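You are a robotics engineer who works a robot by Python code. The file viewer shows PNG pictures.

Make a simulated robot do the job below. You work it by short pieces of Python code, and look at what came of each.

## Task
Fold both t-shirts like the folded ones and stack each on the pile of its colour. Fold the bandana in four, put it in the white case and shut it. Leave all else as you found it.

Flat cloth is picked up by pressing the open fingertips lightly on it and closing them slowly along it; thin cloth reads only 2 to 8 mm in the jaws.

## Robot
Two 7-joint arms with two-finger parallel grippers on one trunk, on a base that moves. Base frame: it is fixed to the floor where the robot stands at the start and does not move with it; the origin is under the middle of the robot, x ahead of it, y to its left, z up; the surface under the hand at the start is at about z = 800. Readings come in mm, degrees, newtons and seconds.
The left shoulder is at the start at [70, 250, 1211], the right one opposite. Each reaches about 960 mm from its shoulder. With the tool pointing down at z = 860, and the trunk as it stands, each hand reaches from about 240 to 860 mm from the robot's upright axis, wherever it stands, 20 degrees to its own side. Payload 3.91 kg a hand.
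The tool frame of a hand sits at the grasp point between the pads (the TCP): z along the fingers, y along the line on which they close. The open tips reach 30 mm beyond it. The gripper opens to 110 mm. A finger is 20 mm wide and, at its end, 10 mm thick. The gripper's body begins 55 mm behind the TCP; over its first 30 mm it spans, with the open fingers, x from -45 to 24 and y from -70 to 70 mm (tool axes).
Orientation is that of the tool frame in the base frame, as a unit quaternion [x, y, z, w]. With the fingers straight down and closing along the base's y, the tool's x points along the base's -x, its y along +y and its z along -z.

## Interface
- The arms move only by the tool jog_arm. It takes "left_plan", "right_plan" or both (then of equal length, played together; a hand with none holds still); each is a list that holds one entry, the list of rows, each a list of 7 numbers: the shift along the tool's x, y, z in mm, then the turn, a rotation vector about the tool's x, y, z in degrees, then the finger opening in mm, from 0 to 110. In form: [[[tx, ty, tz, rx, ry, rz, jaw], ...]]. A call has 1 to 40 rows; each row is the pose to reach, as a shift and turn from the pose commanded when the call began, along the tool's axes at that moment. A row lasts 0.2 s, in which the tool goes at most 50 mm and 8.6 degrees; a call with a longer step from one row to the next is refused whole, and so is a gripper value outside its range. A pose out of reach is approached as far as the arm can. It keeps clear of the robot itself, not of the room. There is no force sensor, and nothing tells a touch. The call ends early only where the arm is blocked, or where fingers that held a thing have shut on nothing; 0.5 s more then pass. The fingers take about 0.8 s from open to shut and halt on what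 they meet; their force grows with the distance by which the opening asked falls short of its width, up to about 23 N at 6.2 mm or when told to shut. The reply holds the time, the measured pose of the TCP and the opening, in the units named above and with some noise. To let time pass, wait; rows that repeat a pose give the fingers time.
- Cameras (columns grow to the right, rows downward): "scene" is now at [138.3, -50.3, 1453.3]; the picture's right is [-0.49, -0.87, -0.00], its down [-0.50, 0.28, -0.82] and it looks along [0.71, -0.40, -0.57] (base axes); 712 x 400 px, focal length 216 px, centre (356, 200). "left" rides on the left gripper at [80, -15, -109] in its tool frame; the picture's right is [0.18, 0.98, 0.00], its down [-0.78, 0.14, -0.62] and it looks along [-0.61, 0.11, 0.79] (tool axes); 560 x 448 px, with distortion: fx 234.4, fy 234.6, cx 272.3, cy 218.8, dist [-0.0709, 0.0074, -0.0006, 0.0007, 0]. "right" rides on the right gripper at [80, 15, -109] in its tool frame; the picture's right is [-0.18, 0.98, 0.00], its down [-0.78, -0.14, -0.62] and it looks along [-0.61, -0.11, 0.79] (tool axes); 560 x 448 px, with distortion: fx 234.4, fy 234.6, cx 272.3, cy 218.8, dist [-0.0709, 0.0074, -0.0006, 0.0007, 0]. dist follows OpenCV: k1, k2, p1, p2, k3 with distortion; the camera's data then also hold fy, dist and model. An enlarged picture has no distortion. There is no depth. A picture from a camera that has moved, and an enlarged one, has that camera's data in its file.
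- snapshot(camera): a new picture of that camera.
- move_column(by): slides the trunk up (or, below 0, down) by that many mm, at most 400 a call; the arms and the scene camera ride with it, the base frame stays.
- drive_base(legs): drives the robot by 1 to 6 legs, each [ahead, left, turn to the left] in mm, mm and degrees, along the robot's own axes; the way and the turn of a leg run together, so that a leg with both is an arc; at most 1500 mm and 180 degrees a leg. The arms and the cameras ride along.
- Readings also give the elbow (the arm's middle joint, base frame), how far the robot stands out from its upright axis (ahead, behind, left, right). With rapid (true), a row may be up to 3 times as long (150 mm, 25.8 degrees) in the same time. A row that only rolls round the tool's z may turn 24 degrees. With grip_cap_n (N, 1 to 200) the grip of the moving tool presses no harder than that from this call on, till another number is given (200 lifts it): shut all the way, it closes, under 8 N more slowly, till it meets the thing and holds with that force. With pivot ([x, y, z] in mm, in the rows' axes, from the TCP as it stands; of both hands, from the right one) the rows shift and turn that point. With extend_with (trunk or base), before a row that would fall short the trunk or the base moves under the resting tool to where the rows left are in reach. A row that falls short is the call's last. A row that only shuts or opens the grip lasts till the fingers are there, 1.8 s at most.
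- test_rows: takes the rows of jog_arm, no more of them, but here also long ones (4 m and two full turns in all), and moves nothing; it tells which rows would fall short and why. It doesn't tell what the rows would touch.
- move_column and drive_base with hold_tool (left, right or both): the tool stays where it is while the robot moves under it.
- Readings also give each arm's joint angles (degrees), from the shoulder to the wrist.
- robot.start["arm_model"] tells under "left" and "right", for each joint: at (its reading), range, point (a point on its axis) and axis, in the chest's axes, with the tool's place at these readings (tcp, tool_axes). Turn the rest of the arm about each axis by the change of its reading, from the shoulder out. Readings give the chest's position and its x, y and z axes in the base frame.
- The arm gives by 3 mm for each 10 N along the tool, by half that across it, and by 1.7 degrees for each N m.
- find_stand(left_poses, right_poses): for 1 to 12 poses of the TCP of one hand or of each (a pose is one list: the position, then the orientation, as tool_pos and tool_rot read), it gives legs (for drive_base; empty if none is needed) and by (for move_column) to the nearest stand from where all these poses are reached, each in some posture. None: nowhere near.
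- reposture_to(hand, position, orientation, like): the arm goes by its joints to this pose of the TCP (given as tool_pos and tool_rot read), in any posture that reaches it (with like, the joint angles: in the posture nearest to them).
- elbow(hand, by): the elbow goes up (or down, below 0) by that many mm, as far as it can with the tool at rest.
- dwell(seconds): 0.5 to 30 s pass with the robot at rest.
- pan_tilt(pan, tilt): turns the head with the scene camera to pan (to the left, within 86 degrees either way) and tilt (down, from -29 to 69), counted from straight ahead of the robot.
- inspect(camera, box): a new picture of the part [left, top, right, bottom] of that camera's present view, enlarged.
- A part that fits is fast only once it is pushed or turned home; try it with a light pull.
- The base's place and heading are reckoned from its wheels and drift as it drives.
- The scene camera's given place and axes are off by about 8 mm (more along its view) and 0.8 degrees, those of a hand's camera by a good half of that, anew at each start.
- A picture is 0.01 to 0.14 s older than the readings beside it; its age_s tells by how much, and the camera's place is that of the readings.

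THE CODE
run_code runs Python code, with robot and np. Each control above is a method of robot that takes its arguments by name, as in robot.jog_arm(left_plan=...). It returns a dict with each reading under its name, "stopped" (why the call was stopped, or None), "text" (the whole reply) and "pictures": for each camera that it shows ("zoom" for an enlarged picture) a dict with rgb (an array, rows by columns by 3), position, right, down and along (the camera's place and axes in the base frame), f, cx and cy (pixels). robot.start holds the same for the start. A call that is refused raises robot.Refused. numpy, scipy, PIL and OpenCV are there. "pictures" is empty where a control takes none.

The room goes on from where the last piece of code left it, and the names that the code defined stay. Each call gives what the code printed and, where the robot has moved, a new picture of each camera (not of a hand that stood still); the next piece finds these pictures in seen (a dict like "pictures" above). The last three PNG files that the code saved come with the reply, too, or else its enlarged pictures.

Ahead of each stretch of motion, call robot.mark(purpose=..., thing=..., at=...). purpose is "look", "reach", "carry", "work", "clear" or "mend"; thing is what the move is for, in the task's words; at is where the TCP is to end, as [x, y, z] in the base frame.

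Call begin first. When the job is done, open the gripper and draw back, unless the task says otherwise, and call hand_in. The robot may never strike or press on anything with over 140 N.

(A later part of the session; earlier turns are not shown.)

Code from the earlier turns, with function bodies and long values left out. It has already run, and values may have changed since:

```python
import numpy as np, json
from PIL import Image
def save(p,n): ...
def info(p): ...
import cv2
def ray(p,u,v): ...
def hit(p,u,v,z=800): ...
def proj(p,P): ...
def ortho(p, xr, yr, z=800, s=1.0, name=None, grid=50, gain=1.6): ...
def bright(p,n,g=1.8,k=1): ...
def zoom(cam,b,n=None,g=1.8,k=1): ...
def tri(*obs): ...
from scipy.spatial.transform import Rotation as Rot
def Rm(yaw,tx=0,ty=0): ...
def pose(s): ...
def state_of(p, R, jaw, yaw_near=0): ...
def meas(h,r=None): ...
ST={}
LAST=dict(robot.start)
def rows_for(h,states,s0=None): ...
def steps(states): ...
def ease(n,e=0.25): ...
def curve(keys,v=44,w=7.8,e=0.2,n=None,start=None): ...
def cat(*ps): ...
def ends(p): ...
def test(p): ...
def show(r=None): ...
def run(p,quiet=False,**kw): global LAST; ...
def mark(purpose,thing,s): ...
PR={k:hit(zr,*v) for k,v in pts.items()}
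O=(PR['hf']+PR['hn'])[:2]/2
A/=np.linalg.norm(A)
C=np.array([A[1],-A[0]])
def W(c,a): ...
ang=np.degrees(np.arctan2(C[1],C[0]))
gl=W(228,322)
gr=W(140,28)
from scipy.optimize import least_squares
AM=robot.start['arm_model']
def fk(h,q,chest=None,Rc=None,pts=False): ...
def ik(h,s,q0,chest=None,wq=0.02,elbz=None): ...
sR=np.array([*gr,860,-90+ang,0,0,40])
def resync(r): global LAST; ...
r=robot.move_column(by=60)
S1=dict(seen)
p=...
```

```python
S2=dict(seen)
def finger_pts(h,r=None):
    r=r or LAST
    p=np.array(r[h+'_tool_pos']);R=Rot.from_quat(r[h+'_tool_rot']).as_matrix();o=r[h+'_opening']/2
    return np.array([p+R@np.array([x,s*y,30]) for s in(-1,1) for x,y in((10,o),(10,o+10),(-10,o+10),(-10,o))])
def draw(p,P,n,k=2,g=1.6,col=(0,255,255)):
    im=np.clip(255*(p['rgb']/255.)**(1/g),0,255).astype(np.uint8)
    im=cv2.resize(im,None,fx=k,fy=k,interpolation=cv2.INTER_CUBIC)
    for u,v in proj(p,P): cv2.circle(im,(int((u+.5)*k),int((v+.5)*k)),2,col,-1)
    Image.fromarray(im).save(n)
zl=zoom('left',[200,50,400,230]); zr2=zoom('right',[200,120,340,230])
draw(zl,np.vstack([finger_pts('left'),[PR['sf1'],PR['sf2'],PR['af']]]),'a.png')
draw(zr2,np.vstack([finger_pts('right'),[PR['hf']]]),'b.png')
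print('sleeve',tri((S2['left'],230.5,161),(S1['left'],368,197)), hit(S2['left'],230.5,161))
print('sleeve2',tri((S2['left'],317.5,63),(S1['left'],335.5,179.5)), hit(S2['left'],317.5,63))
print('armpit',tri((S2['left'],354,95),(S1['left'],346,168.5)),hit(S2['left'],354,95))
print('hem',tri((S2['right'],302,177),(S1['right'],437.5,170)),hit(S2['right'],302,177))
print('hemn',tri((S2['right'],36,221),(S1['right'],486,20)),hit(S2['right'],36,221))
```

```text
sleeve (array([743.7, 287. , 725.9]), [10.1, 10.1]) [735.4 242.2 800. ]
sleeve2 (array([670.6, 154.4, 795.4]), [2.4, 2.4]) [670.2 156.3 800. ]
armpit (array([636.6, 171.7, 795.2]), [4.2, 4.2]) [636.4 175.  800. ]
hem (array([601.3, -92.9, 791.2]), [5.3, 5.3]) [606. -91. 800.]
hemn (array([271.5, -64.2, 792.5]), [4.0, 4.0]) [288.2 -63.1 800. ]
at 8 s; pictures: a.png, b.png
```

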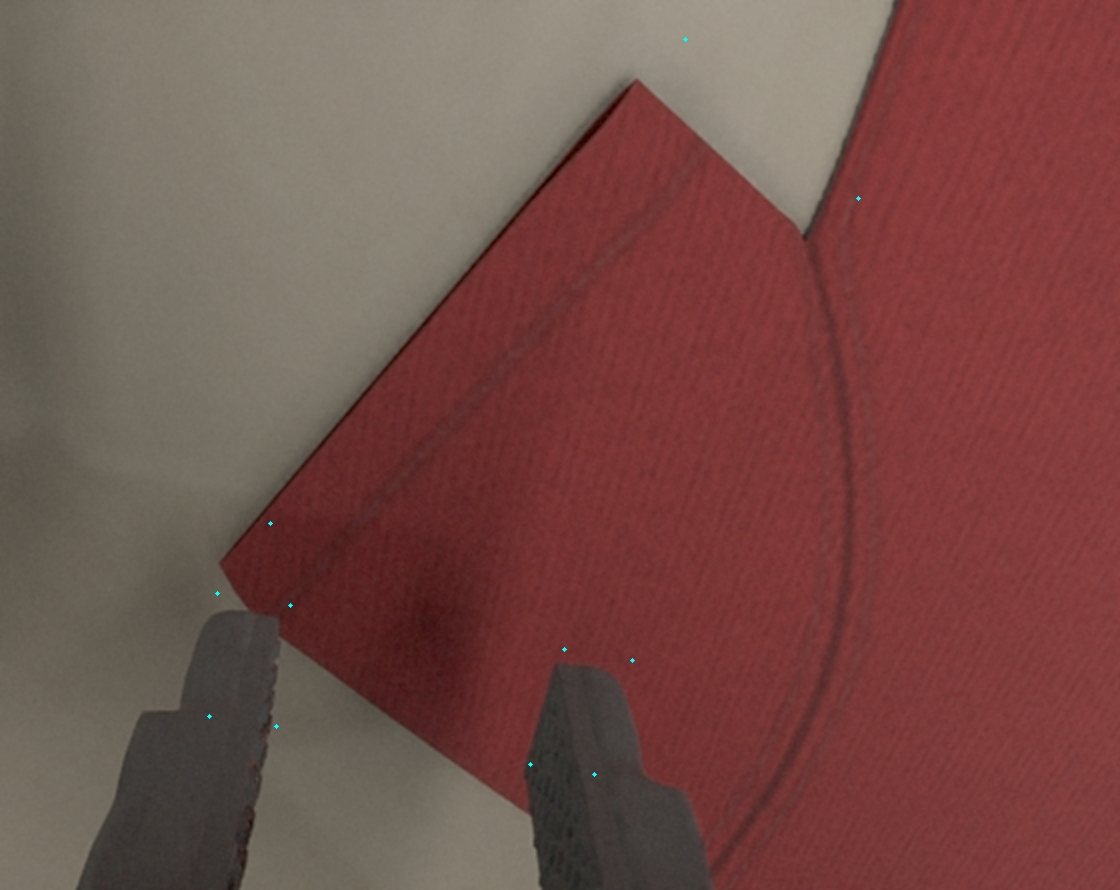

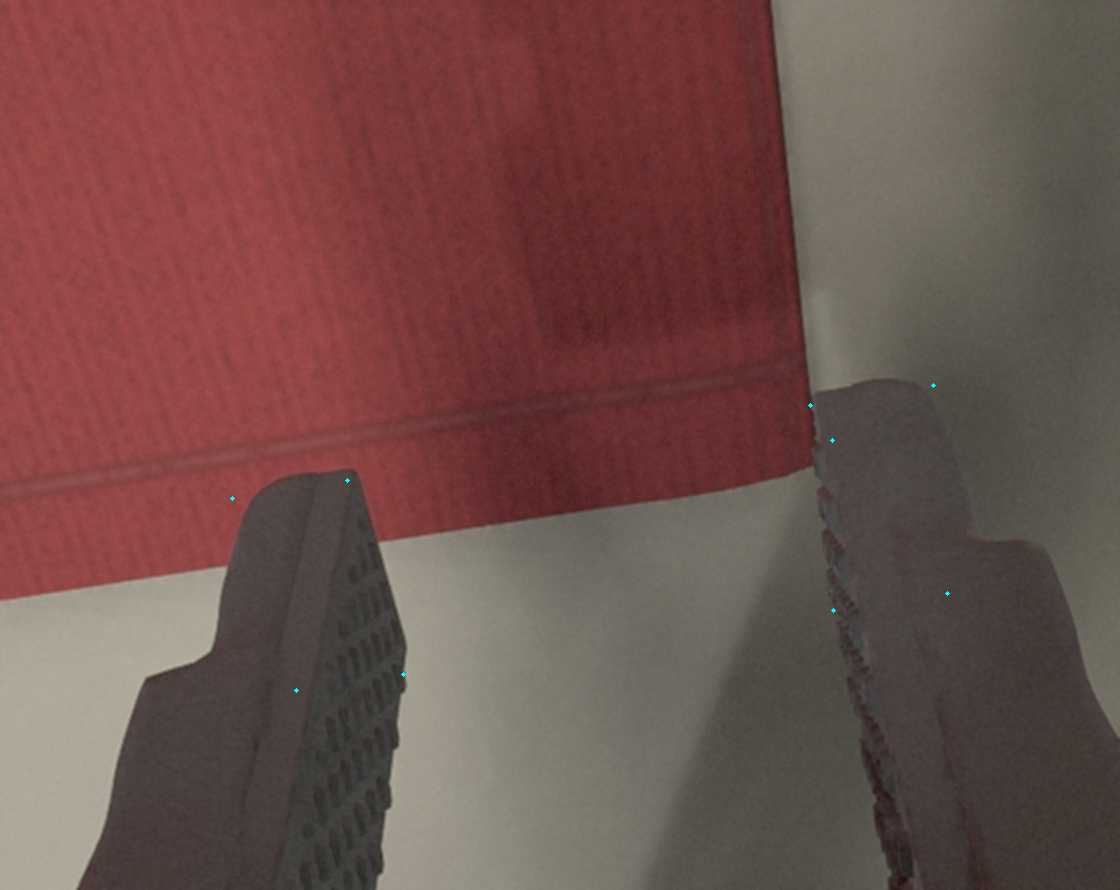

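```python
gl=np.array([735,243])-28*C-7*A; gr=np.array([606,-91])-25*C+22*A
mark('reach','red t-shirt',[*gl,797,90+ang,0,0,40])
p=curve({'left':[[*gl,825,90+ang,0,0,40],[*gl,797,90+ang,0,0,40]],'right':[[*gr,825,-90+ang,0,0,40],[*gr,797,-90+ang,0,0,40]]},v=18,e=0.35)
run(p);
```

```text
left tip [706.5 238.  806.   85.4   0.4   0.1  39. ] err [-0.  -0.3  9.   0.   0.4  0.1] J [76, 28, -104, 63, -92, 65, -58] elb [419, 423, 1180]
right tip [582.2 -67.  800.5 -94.6  -0.2  -0.3  39. ] err [-0.7  0.1  3.5  0.  -0.2 -0.3] J [51, 20, -70, 85, -127, 90, -27] elb [369, -371, 1035]
t 9.7 base [-1.6, -1.0, -0.1] chest [3.3, 0.2, 1271.6] stopped None
at 10 s; pictures: scene, right, left
```

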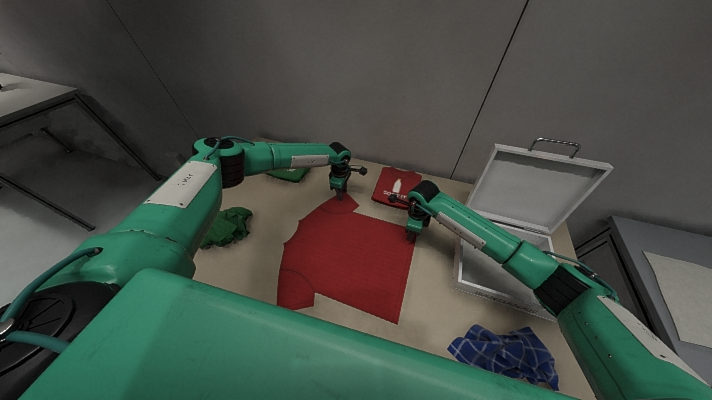

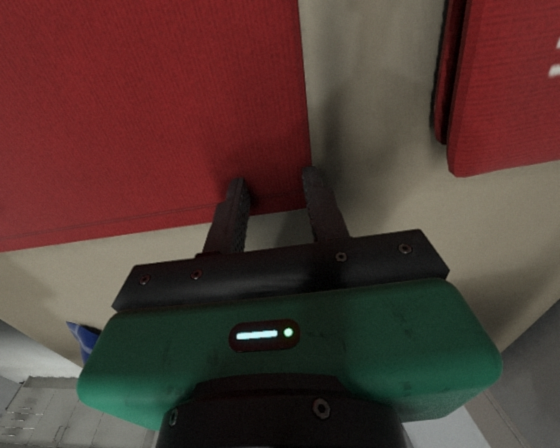

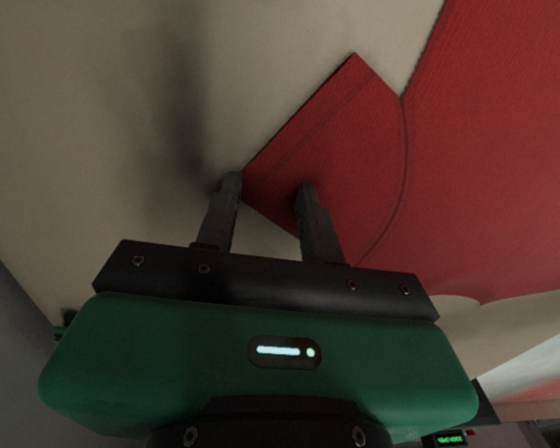

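```python
def tips(hs=('left','right'),name='a.png',box=(190,110,370,260),g=2.0):
    ims=[]
    for h in hs:
        p=zoom(h,box); ims.append(np.clip(255*(p['rgb']/255.)**(1/g),0,255).astype(np.uint8))
    Image.fromarray(np.hstack(ims)).save(name)
tips(box=(200,135,350,240))
print('sleeve2',tri((S2['left'],317.5,63),(seen['left'],355.5,52.5)), hit(seen['left'],355.5,52.5,806),hit(S2['left'],317.5,63,806))
```

```text
sleeve2 (array([670.2, 156.4, 800.2]), [0.1, 0.1]) [671.9 156.4 806. ] [671.2 156.1 806. ]
at 10 s; pictures: a.png
```

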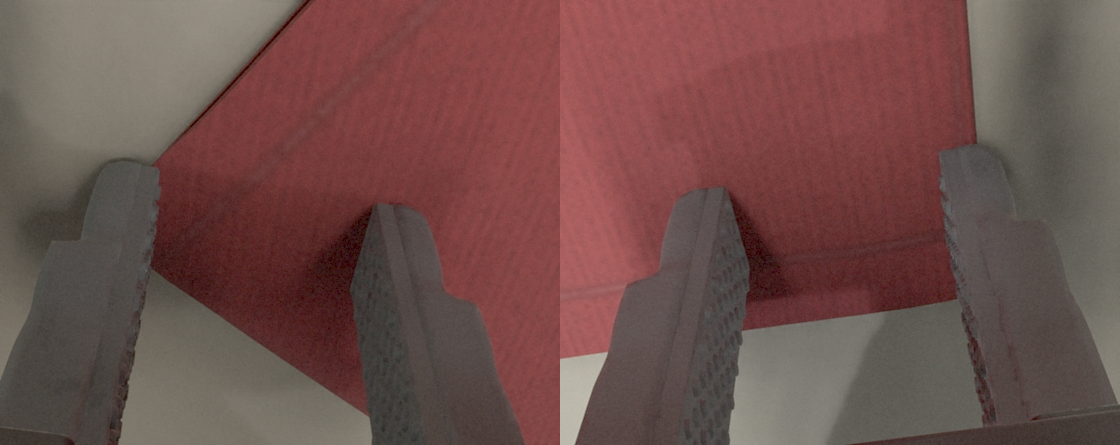

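```python
def pinch(spec,step=6):
    """spec: hand -> (shift xy over the closing, z)"""
    n=int(np.ceil(max(ST[h][6] for h in spec)/step)); out={}
    for h,(sh,z) in spec.items():
        s0=ST[h].copy(); L=[]
        for i in range(1,n+1):
            s=s0.copy(); f=i/n
            s[6]=s0[6]*(1-f); s[:2]+=np.array(sh)*min(1,f*s0[6]/(s0[6]-4)); 
            if z is not None: s[2]=z
            L.append(s)
        L.append(L[-1].copy()); out[h]=np.array(L)
    return out
p=pinch({'left':(-18*C,802.5),'right':(-18*C,797)})
mark('work','red t-shirt',p['left'][-1])
run(p); tips(box=(200,135,350,240))
```

```text
left tip [688.9 239.4 806.2  85.4   0.3   0.4   3.9] err [ 0.3 -0.4  3.7  0.   0.3  0.4] J [76, 31, -105, 68, -93, 65, -55] elb [412, 439, 1183]
right tip [565.5 -65.6 800.5 -94.5  -0.5   0.    4.3] err [ 0.5 -0.   3.5  0.2 -0.5  0. ] J [50, 22, -71, 89, -128, 90, -25] elb [363, -379, 1031]
t 11.9 base [-1.6, -1.0, -0.1] chest [4.7, 0.5, 1271.0] stopped None
at 12 s; pictures: scene, right, left, a.png
```

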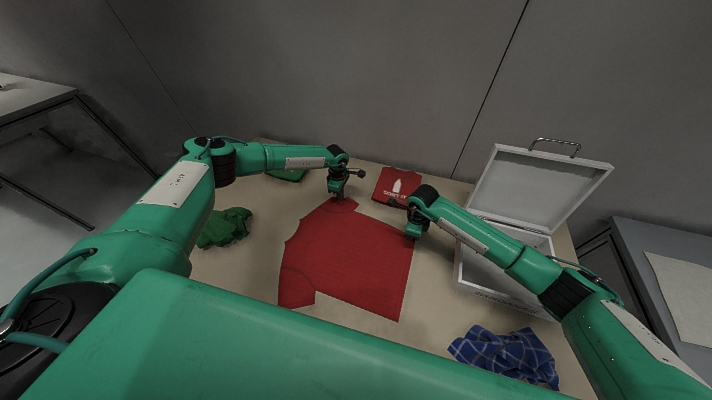

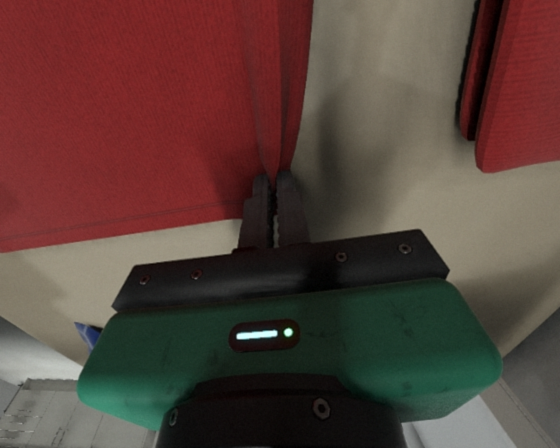

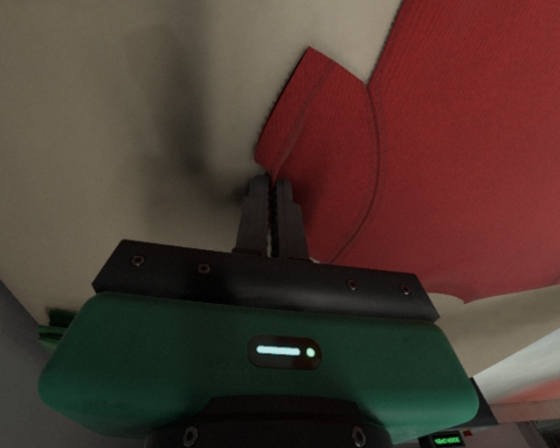

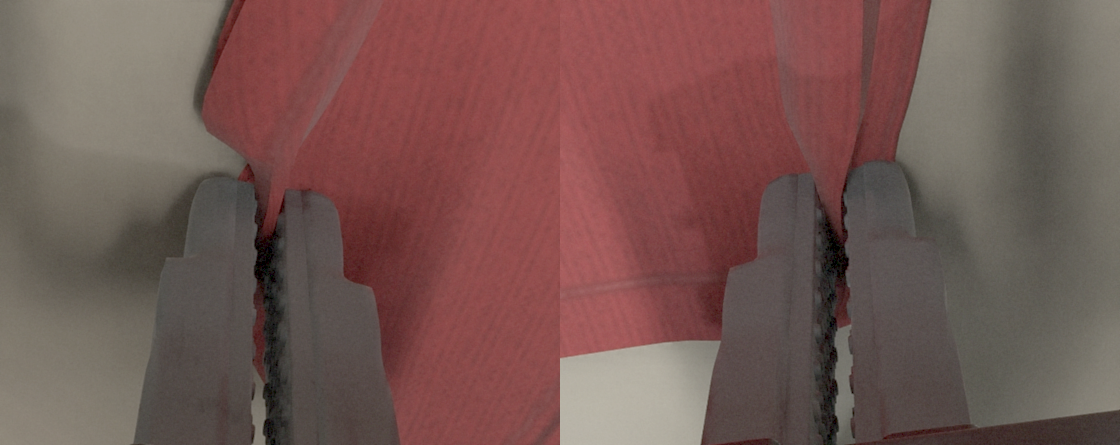

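```python
def arc(spec,n,e=0.25):
    """spec: hand -> (end state, height)"""
    t=ease(n,e); out={}
    for h,(s1,H) in spec.items():
        s0=ST[h]; s1=np.array(s1,float); f=(1-np.cos(np.pi*t))/2
        f=0.75*f+0.25*t
        S=s0+(s1-s0)*f[:,None]; S[:,3:6]=s0[3:6]+(s1-s0)[3:6]*t[:,None]
        S[:,2]+=H*np.sin(np.pi*t); out[h]=S
    return out
def ca(s): return (s[:2]-O)@C,(s[:2]-O)@A
print(ca(ST['left']),ca(ST['right']))
eL=[*W(-30,ca(ST['left'])[1]),822,90+ang,35,0,0]; eR=[*W(48,ca(ST['right'])[1]),816,-90+ang,-35,0,0]
p=arc({'left':(eL,95),'right':(eR,32)},16)
print([x.max() for h in p for x in steps(np.vstack([ST[h],p[h]]))])
t=test(p)
if 'every row' in t['text']:
    mark('work','red t-shirt',eL); run(p); zoom('scene',[260,170,440,330],'a.png',k=1.5)
```

```text
(np.float64(217.2582637987498), np.float64(332.3347001834196)) (np.float64(118.85972425244373), np.float64(17.946674507106543))
[np.float64(31.129748151977633), np.float64(2.916666666666676), np.float64(10.800776885028313), np.float64(2.9166666666666736)]
16 rows: left hand would fall short: row 14, 15, 16 (row 14: joint 5 at its end (1 is at the shoulder); short by 12.0 mm and 1.0 degrees; another posture of the arm reaches the last pose; with extend_with the robot looks for a place from which the rows are in reach)
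at 12 s; pictures: scene
```

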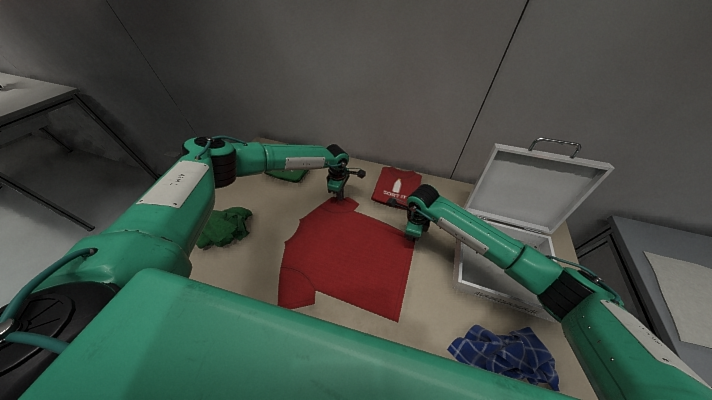

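```python
for tx,ty in((30,0),(25,0),(35,10),(35,-10),(30,10)):
    eL=[*W(-30,ca(ST['left'])[1]),822,90+ang,tx,ty,0]
    print(tx,ty,Rm(90+ang,tx,ty)[:,2]*10); test(arc({'left':(eL,95),'right':(eR,32)},14))
```

```text
30 0 [ 5.  -0.4 -8.7]
14 rows: every row is in reach
25 0 [ 4.2 -0.3 -9.1]
14 rows: every row is in reach
35 10 [ 5.5 -2.2 -8.1]
14 rows: every row is in reach
35 -10 [ 5.8  1.3 -8.1]
14 rows: left hand would fall short: row 13, 14 (row 13: joint 3, 5 at its end (1 is at the shoulder); short by 8.0 mm and 1.0 degrees; another posture of the arm reaches the last pose; with extend_with the robot looks for a place from which the rows are in reach)
30 10 [ 4.8 -2.1 -8.5]
14 rows: every row is in reach
at 12 s; pictures: scene
```

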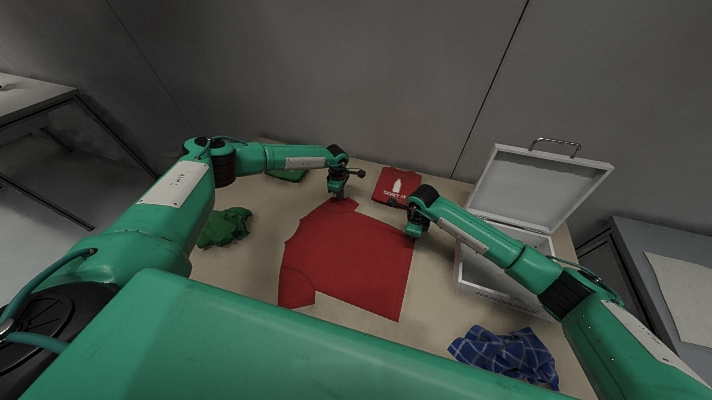

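```python
eL=[*W(-30,ca(ST['left'])[1]),822,90+ang,30,8,0]
p=arc({'left':(eL,95),'right':(eR,32)},14)
mark('work','red t-shirt',eL); run(p); zoom('scene',[260,170,440,330],'a.png',k=1.5);
```

```text
left tip [441.1 260.1 823.4  85.6  29.9   8.2   3.5] err [-1.   0.2  1.4  0.2 -0.1  0.2] J [64, 66, -112, 129, -163, 49, -4] elb [227, 609, 1187]
right tip [493.7 -59.3 817.3 -94.5 -34.9  -0.1   3.9] err [-0.6  0.5  1.3  0.2  0.1 -0.1] J [55, 27, -98, 115, -164, 88, 10] elb [366, -416, 1058]
t 15.3 base [-1.6, -1.0, -0.1] chest [3.9, 1.3, 1270.2] stopped None
at 15 s; pictures: scene, right, left, a.png
```

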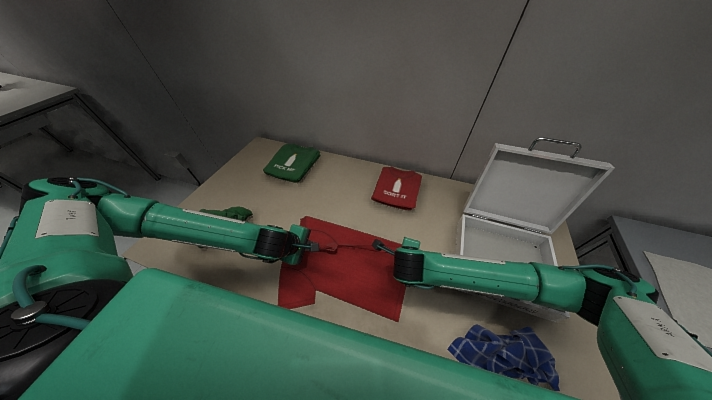

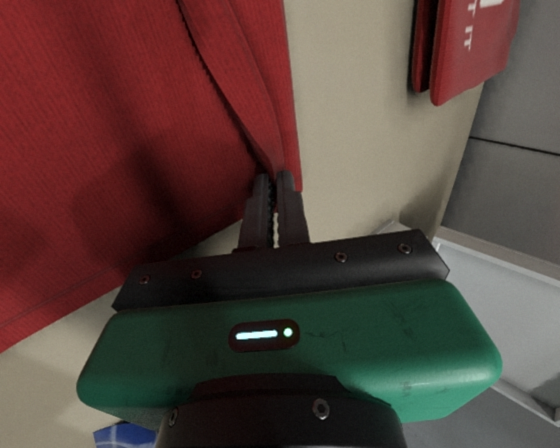

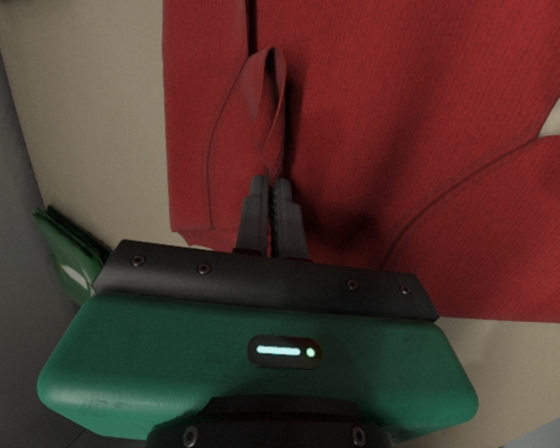

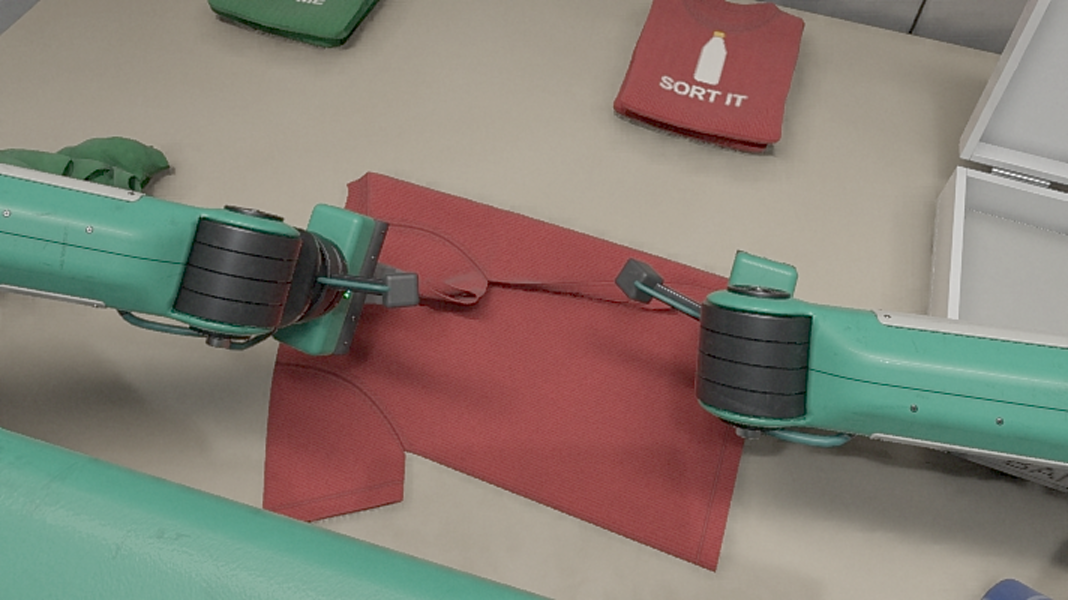

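```python
def orthoF(p,Of,Cf,cr,ar,z=803,s=2.0,name=None,grid=20,gain=1.8,lab=2):
    # frame view: up = +c, left = +a
    Af=np.array([-Cf[1],Cf[0]])
    q=dict(p); M=np.array([[Cf[0],Cf[1],0],[Af[0],Af[1],0],[0,0,1]])
    q['position']=M@(p['position']-np.r_[Of,0])
    for k in('right','down','along'): q[k]=M@p[k]
    return ortho(q,cr,ar,z,s,name,grid,gain)
zz=zoom('scene',[260,190,440,330])
orthoF(zz,O,C,(-270,160),(-40,480),name='a.png',s=2.2)
orthoF(seen['left'],O,C,(-200,160),(100,480),name='b.png',z=808,s=2.2)
orthoF(seen['right'],O,C,(-200,160),(-40,300),name='c.png',z=802,s=2.2);
```

```text
at 15 s; pictures: a.png, b.png, c.png
```

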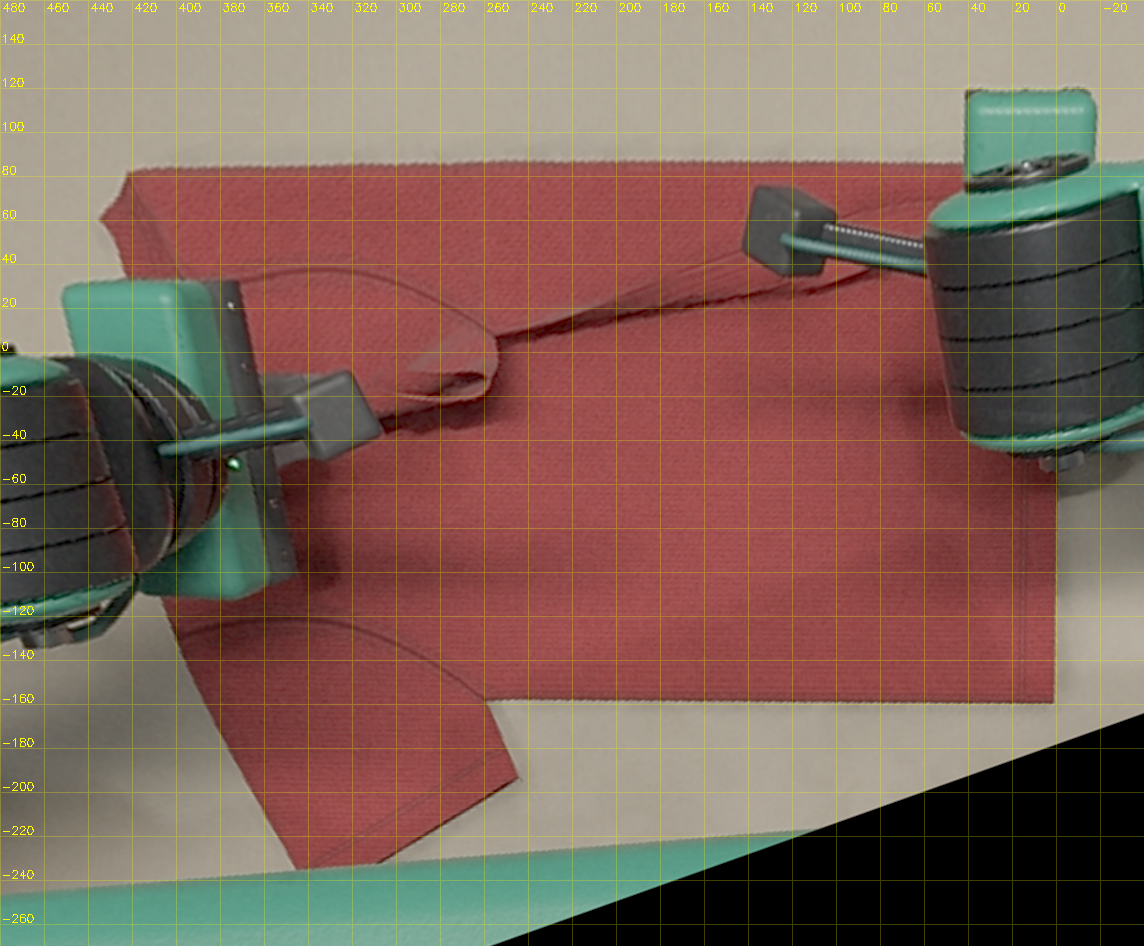

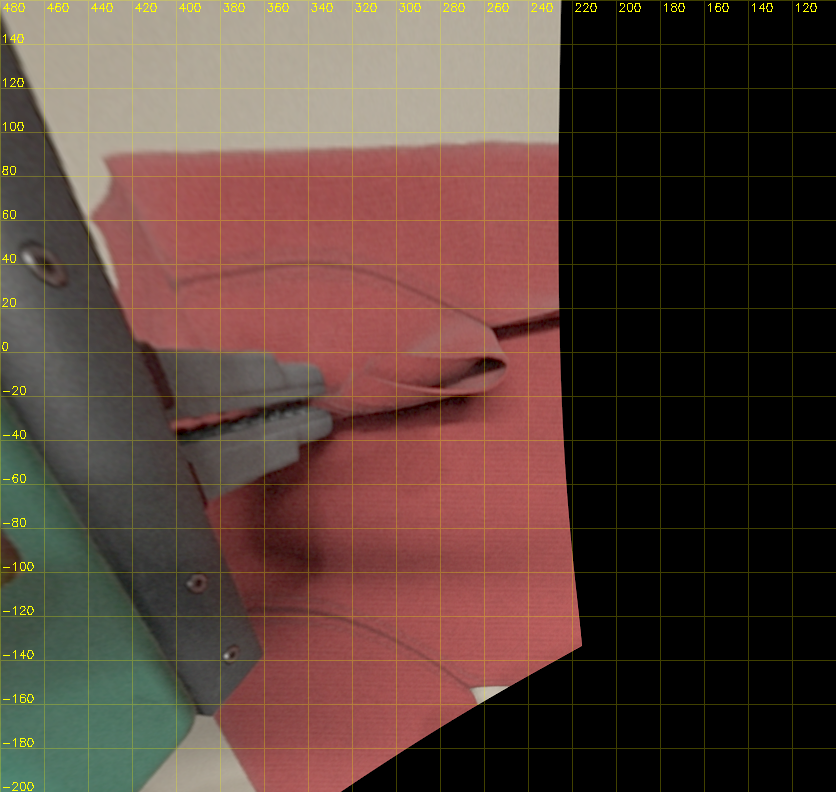

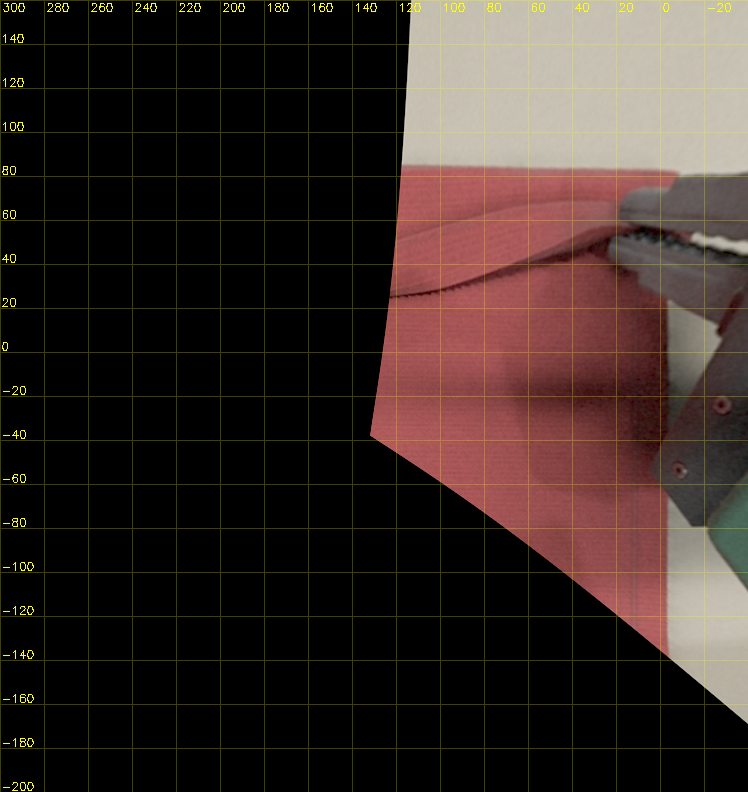

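```python
def mod(s,d=(0,0),z=None,dz=0,yaw=None,tx=None,ty=None,jaw=None):
    s=np.array(s,float).copy(); s[:2]+=np.array(d); s[2]+=dz
    for i,v in((2,z),(3,yaw),(4,tx),(5,ty),(6,jaw)):
        if v is not None: s[i]=v
    return s
sl,sr=ST['left'],ST['right']
p={'left':np.array([mod(sl,-2*C,jaw=14),mod(sl,-8*C,jaw=24,tx=25),mod(sl,-20*C,jaw=28,tx=18),mod(sl,-36*C,jaw=28,tx=12),mod(sl,-54*C,dz=3,jaw=30,tx=6),mod(sl,-70*C,dz=14,jaw=32,tx=2),mod(sl,-82*C,dz=30,jaw=34,tx=0)]),
   'right':np.array([mod(sr,-2*C,jaw=14),mod(sr,-8*C,jaw=24,tx=-28),mod(sr,-20*C,jaw=28,tx=-21),mod(sr,-36*C,jaw=28,tx=-14),mod(sr,-54*C,dz=3,jaw=30,tx=-7),mod(sr,-70*C,dz=14,jaw=32,tx=-2),mod(sr,-82*C,dz=30,jaw=34,tx=0)])}
t=test(p)
if 'every row' in t['text']:
    mark('clear','red t-shirt',p['left'][-1]); run(p); zz=zoom('scene',[260,190,440,330]); orthoF(zz,O,C,(-270,160),(-40,480),name='a.png',s=2.2)
```

```text
7 rows: every row is in reach
left tip [359.7 267.2 852.9  85.3   0.1   8.4  34.3] err [-0.7  0.6  0.9 -0.   0.1  0.4] J [78, 67, -116, 132, -116, 59, -25] elb [237, 612, 1227]
right tip [411.9 -52.8 847.6 -94.6  -0.2  -0.2  33.9] err [-0.7  0.3  1.6  0.  -0.2 -0.2] J [56, 28, -87, 116, -123, 92, 2] elb [372, -422, 1071]
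t 17.7 base [-1.6, -1.0, -0.1] chest [3.9, 1.3, 1270.1] stopped None
at 18 s; pictures: scene, right, left, a.png
```

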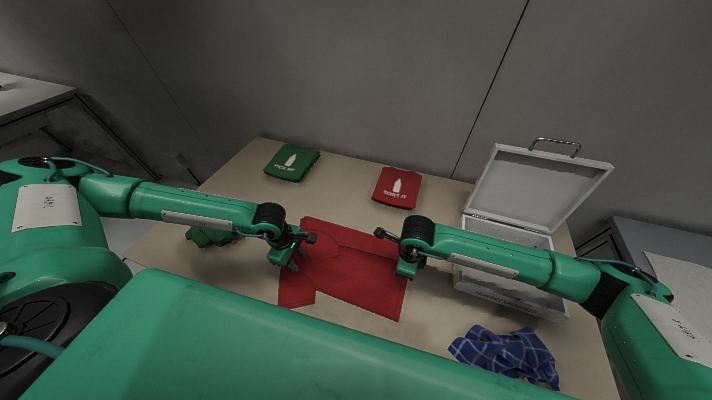

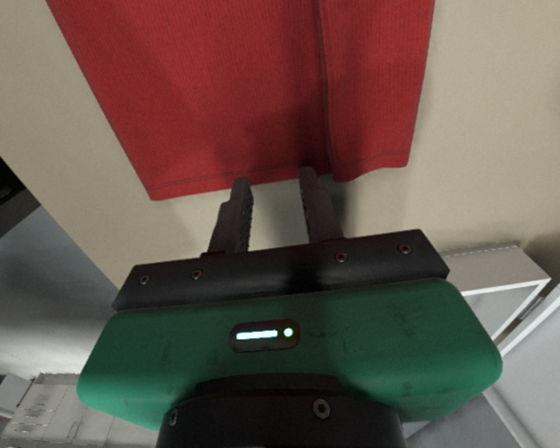

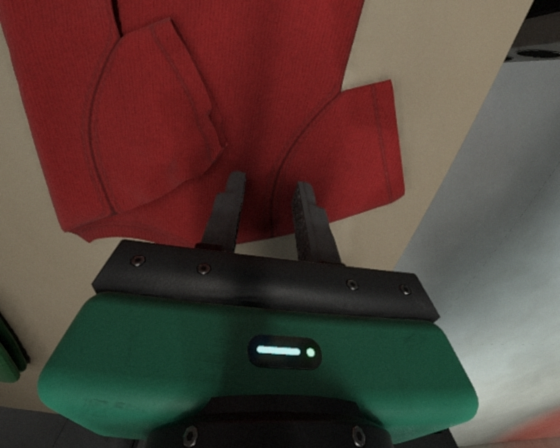

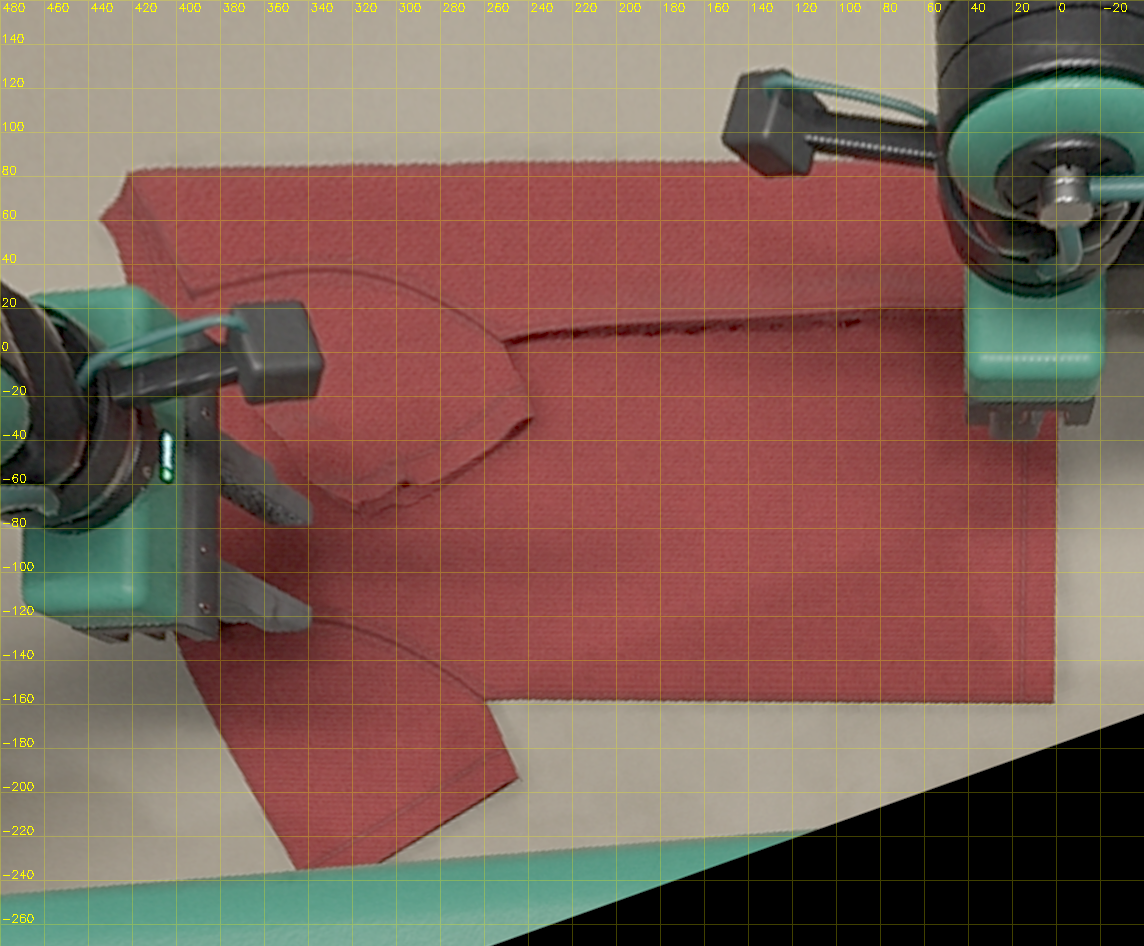

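```python
S3=dict(seen)
orthoF(seen['left'],O,C,(-320,120),(150,480),name='b.png',z=805,s=2.2)
orthoF(seen['right'],O,C,(-320,120),(-100,200),name='c.png',z=800,s=2.2);
for uv in((531,3),(416,250)): print('edge',hit(seen['left'],*uv,802))
print('edge',hit(seen['right'],0,160,798),hit(seen['right'],110,280,798))
print('sleeve',ca(hit(seen['left'],405,196,805)),ca(hit(seen['left'],390,80,805)),'hem',ca(hit(seen['right'],152,201,800)))
```

```text
edge [182.3 126.2 802. ]
edge [187.7 348.1 802. ]
edge [168.1  15.7 798. ] [ 156.5 -160.8  798. ]
sleeve (np.float64(-244.85607462285947), np.float64(339.04770263033066)) (np.float64(-190.74365421860745), np.float64(250.6171224361843)) hem (np.float64(-157.56184575478142), np.float64(-2.679035321596087))
at 18 s; pictures: b.png, c.png
```

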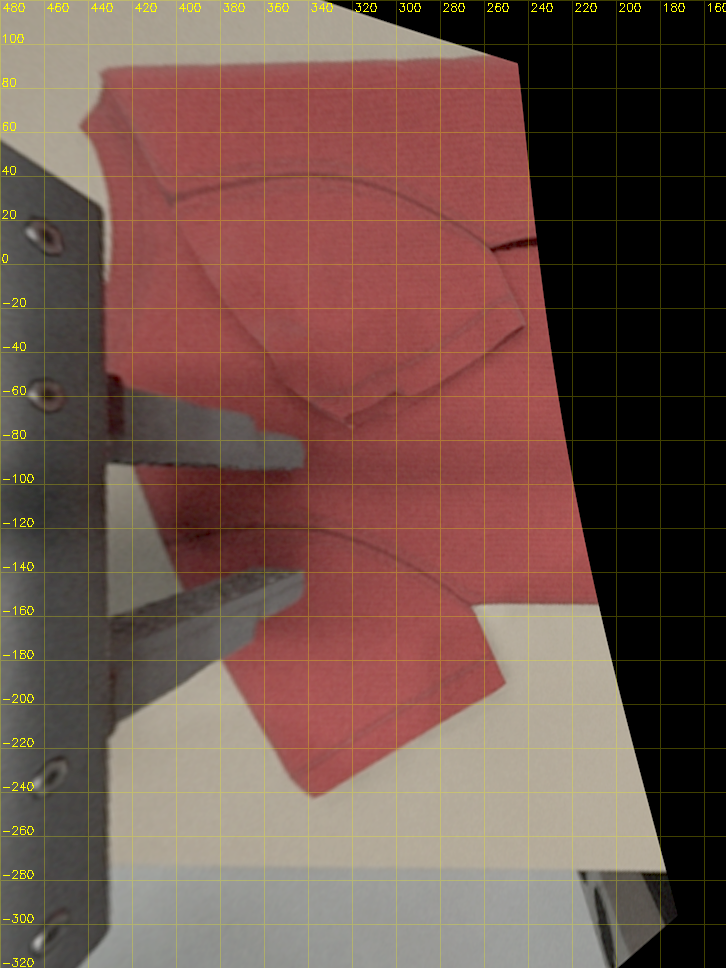

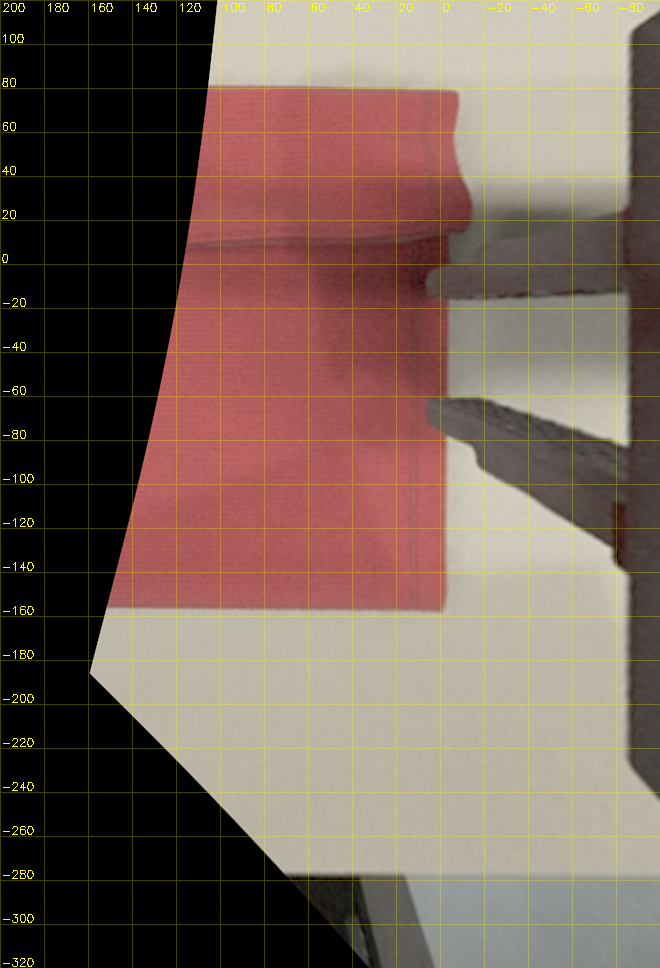

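```python
gl=W(-215,333); gr=W(-132.5,20)
p=curve({'left':[[*W(-200,333),842,90+ang,0,2,40],[*gl,815,90+ang,0,0,40],[*gl,800,90+ang,0,0,40]],'right':[[*W(-122,20),836,-90+ang,0,0,40],[*gr,812,-90+ang,0,0,40],[*gr,797,-90+ang,0,0,40]]},v=28,e=0.35)
t=test(p)
if 'every row' in t['text']:
    mark('reach','red t-shirt',p['left'][-1]); run(p); tips(box=(200,135,350,240))
```

```text
8 rows: every row is in reach
left tip [256.8 275.9 802.4  85.2   0.    0.2  40.2] err [-1.   0.3  2.4 -0.1  0.   0.2] J [66, 66, -123, 139, -142, 66, -7] elb [231, 607, 1188]
right tip [313.9 -42.8 800.3 -94.6  -0.3  -0.4  39. ] err [-0.7  0.3  3.3  0.  -0.3 -0.4] J [48, 27, -95, 123, -134, 92, 12] elb [343, -411, 1027]
t 19.8 base [-1.6, -1.0, -0.1] chest [2.5, 1.0, 1270.3] stopped None
at 20 s; pictures: scene, right, left, a.png
```

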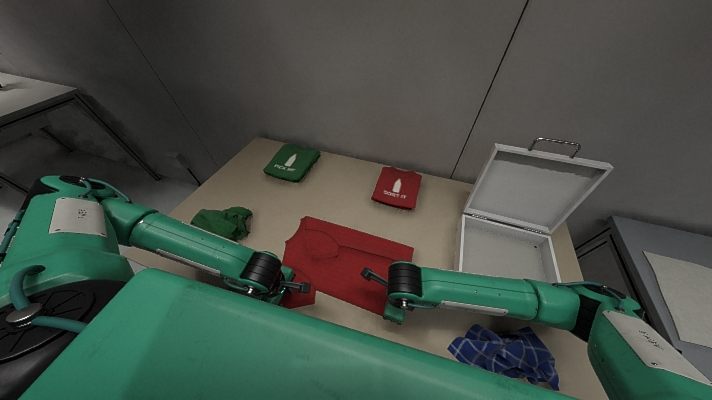

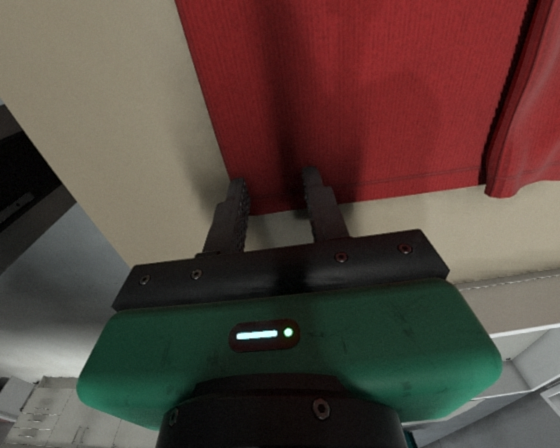

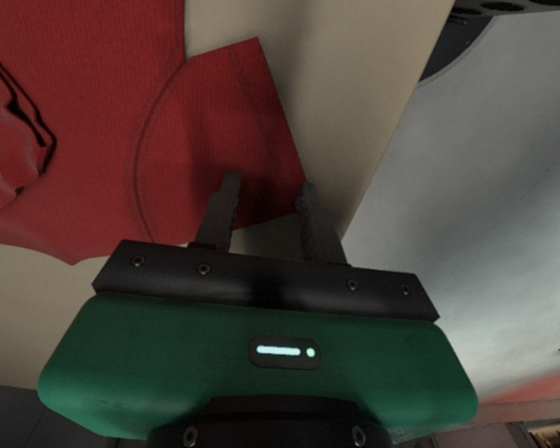

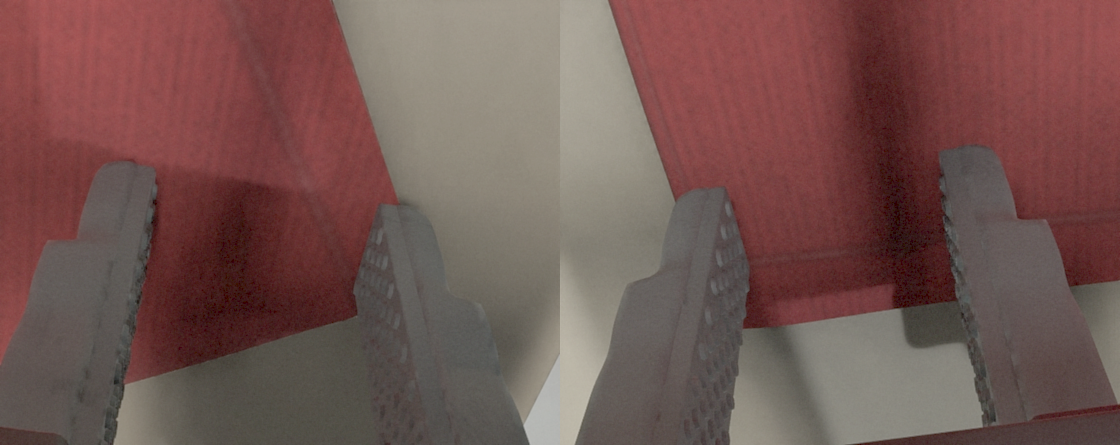

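```python
p=pinch({'left':(18*C,799),'right':(18*C,797)})
mark('work','red t-shirt',p['left'][-1])
r=run(p)
if min(r['left_opening'],r['right_opening'])>2:
    eL=[*W(24,ca(ST['left'])[1]-3),824,90+ang,-32,0,0]; eR=[*W(-70,ca(ST['right'])[1]+2),816,-90+ang,35,0,0]
    p=arc({'left':(eL,88),'right':(eR,26)},13)
    t=test(p)
    if 'every row' in t['text']:
        mark('work','red t-shirt',eL); run(p); zz=zoom('scene',[260,190,440,330]); orthoF(zz,O,C,(-200,160),(-40,480),name='a.png',s=2.2)
```

```text
left tip [273.5 274.1 802.3  85.5   0.    0.5   5.5] err [-2.3  0.   3.3  0.2  0.   0.5] J [67, 65, -122, 137, -138, 65, -8] elb [237, 605, 1189]
right tip [330.3 -44.  800.3 -94.4  -0.1  -0.2   5.1] err [-2.2  0.5  3.3  0.3 -0.1 -0.2] J [50, 27, -94, 121, -132, 90, 10] elb [347, -414, 1032]
t 26.3 base [-1.6, -1.0, -0.1] chest [2.0, 0.8, 1270.2] stopped None
13 rows: every row is in reach
left tip [495.1 253.4 825.3  85.5 -31.7   0.1   3.5] err [-0.7  0.2  1.3  0.2  0.3  0.1] J [78, 38, -110, 85, -76, 85, -50] elb [387, 483, 1193]
right tip [377.1 -45.8 817.1 -94.6  34.7   0.    4.7] err [ 0.1  0.3  1.1  0.1 -0.3  0. ] J [52, 25, -82, 97, -92, 94, -14] elb [363, -399, 1041]
t 30.1 base [-1.6, -1.0, -0.1] chest [5.1, 0.7, 1269.6] stopped None
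at 30 s; pictures: scene, right, left, a.png
```

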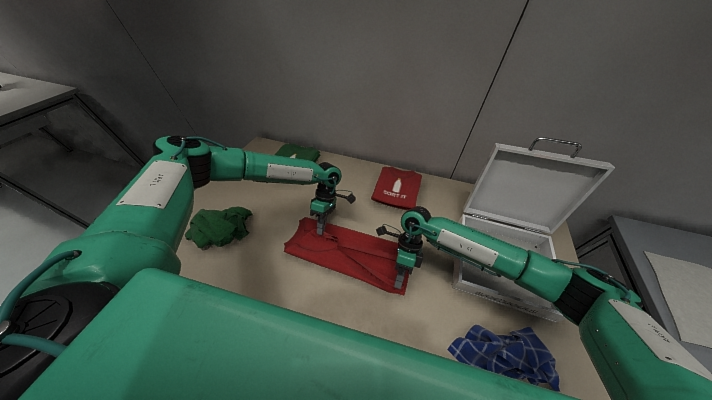

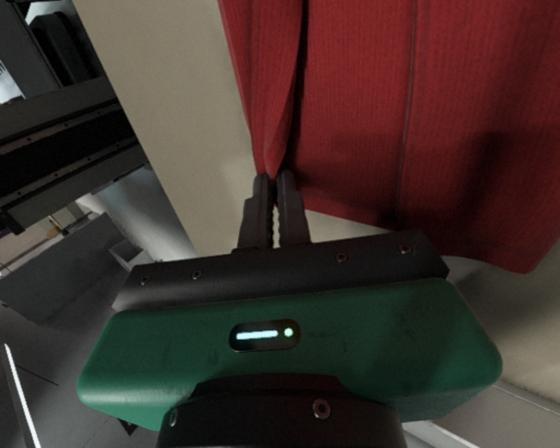

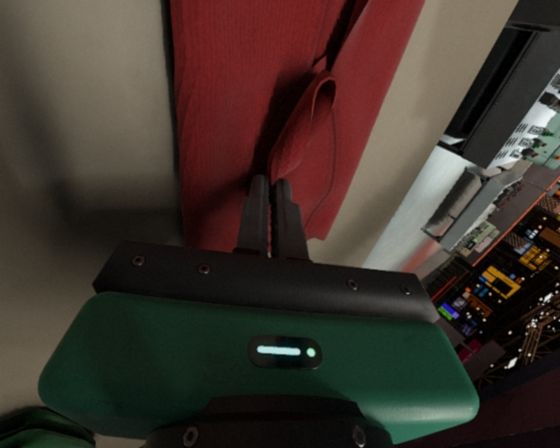

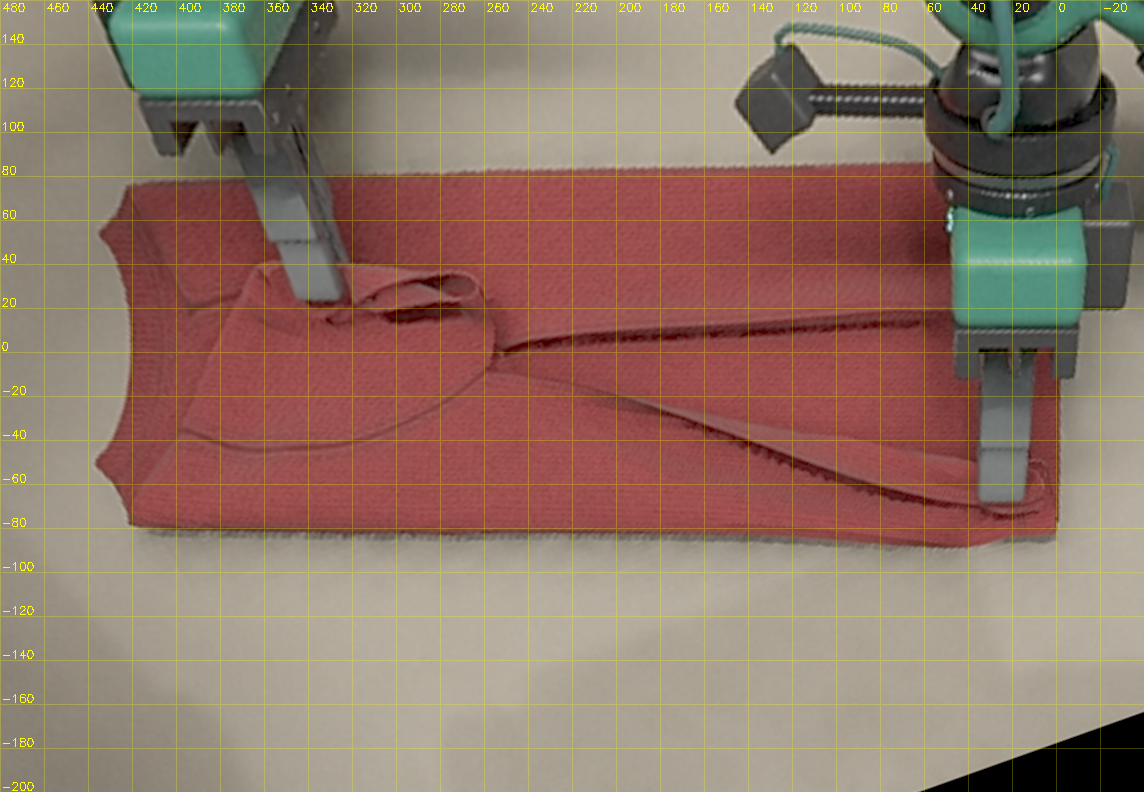

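```python
def sweep(h,u,sg,L=1.0,lift=30,jaw=28):
    """open and slide out along u; the lean (tx) goes back to 0"""
    s=ST[h]; t0=s[4]
    K=[(2,0,14,1),(8,0,jaw-4,.82),(20,0,jaw,.6),(36,0,jaw,.4),(54,3,jaw+2,.2),(70,14,jaw+4,.06),(82,lift,jaw+6,0)]
    return np.array([mod(s,np.array(u)*d*L,dz=dz,jaw=j,tx=t0*f) for d,dz,j,f in K])
p={'left':sweep('left',C,1,lift=36),'right':sweep('right',C,1,lift=36)}
t=test(p)
if 'every row' in t['text']:
    mark('clear','red t-shirt',p['left'][-1]); run(p); zz=zoom('scene',[260,190,440,330]); orthoF(zz,O,C,(-200,160),(-40,480),name='a.png',s=2.2)
    orthoF(seen['left'],O,C,(-120,120),(200,480),name='b.png',z=808,s=2.2)
    orthoF(seen['right'],O,C,(-120,120),(-60,200),name='c.png',z=802,s=2.2);
```

```text
7 rows: every row is in reach
left tip [576.7 246.8 861.3  85.3   0.1   0.2  32.4] err [-0.8  0.3  1.3 -0.   0.1  0.2] J [84, 45, -110, 98, -98, 67, -39] elb [366, 517, 1231]
right tip [458.4 -52.8 853.8 -94.5  -0.   -0.2  34.3] err [-0.4  0.1  1.8  0.2 -0.  -0.2] J [59, 28, -85, 110, -119, 90, -4] elb [383, -417, 1085]
t 32.0 base [-1.6, -1.0, -0.1] chest [4.7, 0.8, 1270.4] stopped None
at 32 s; pictures: scene, right, left, a.png, b.png, c.png
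```

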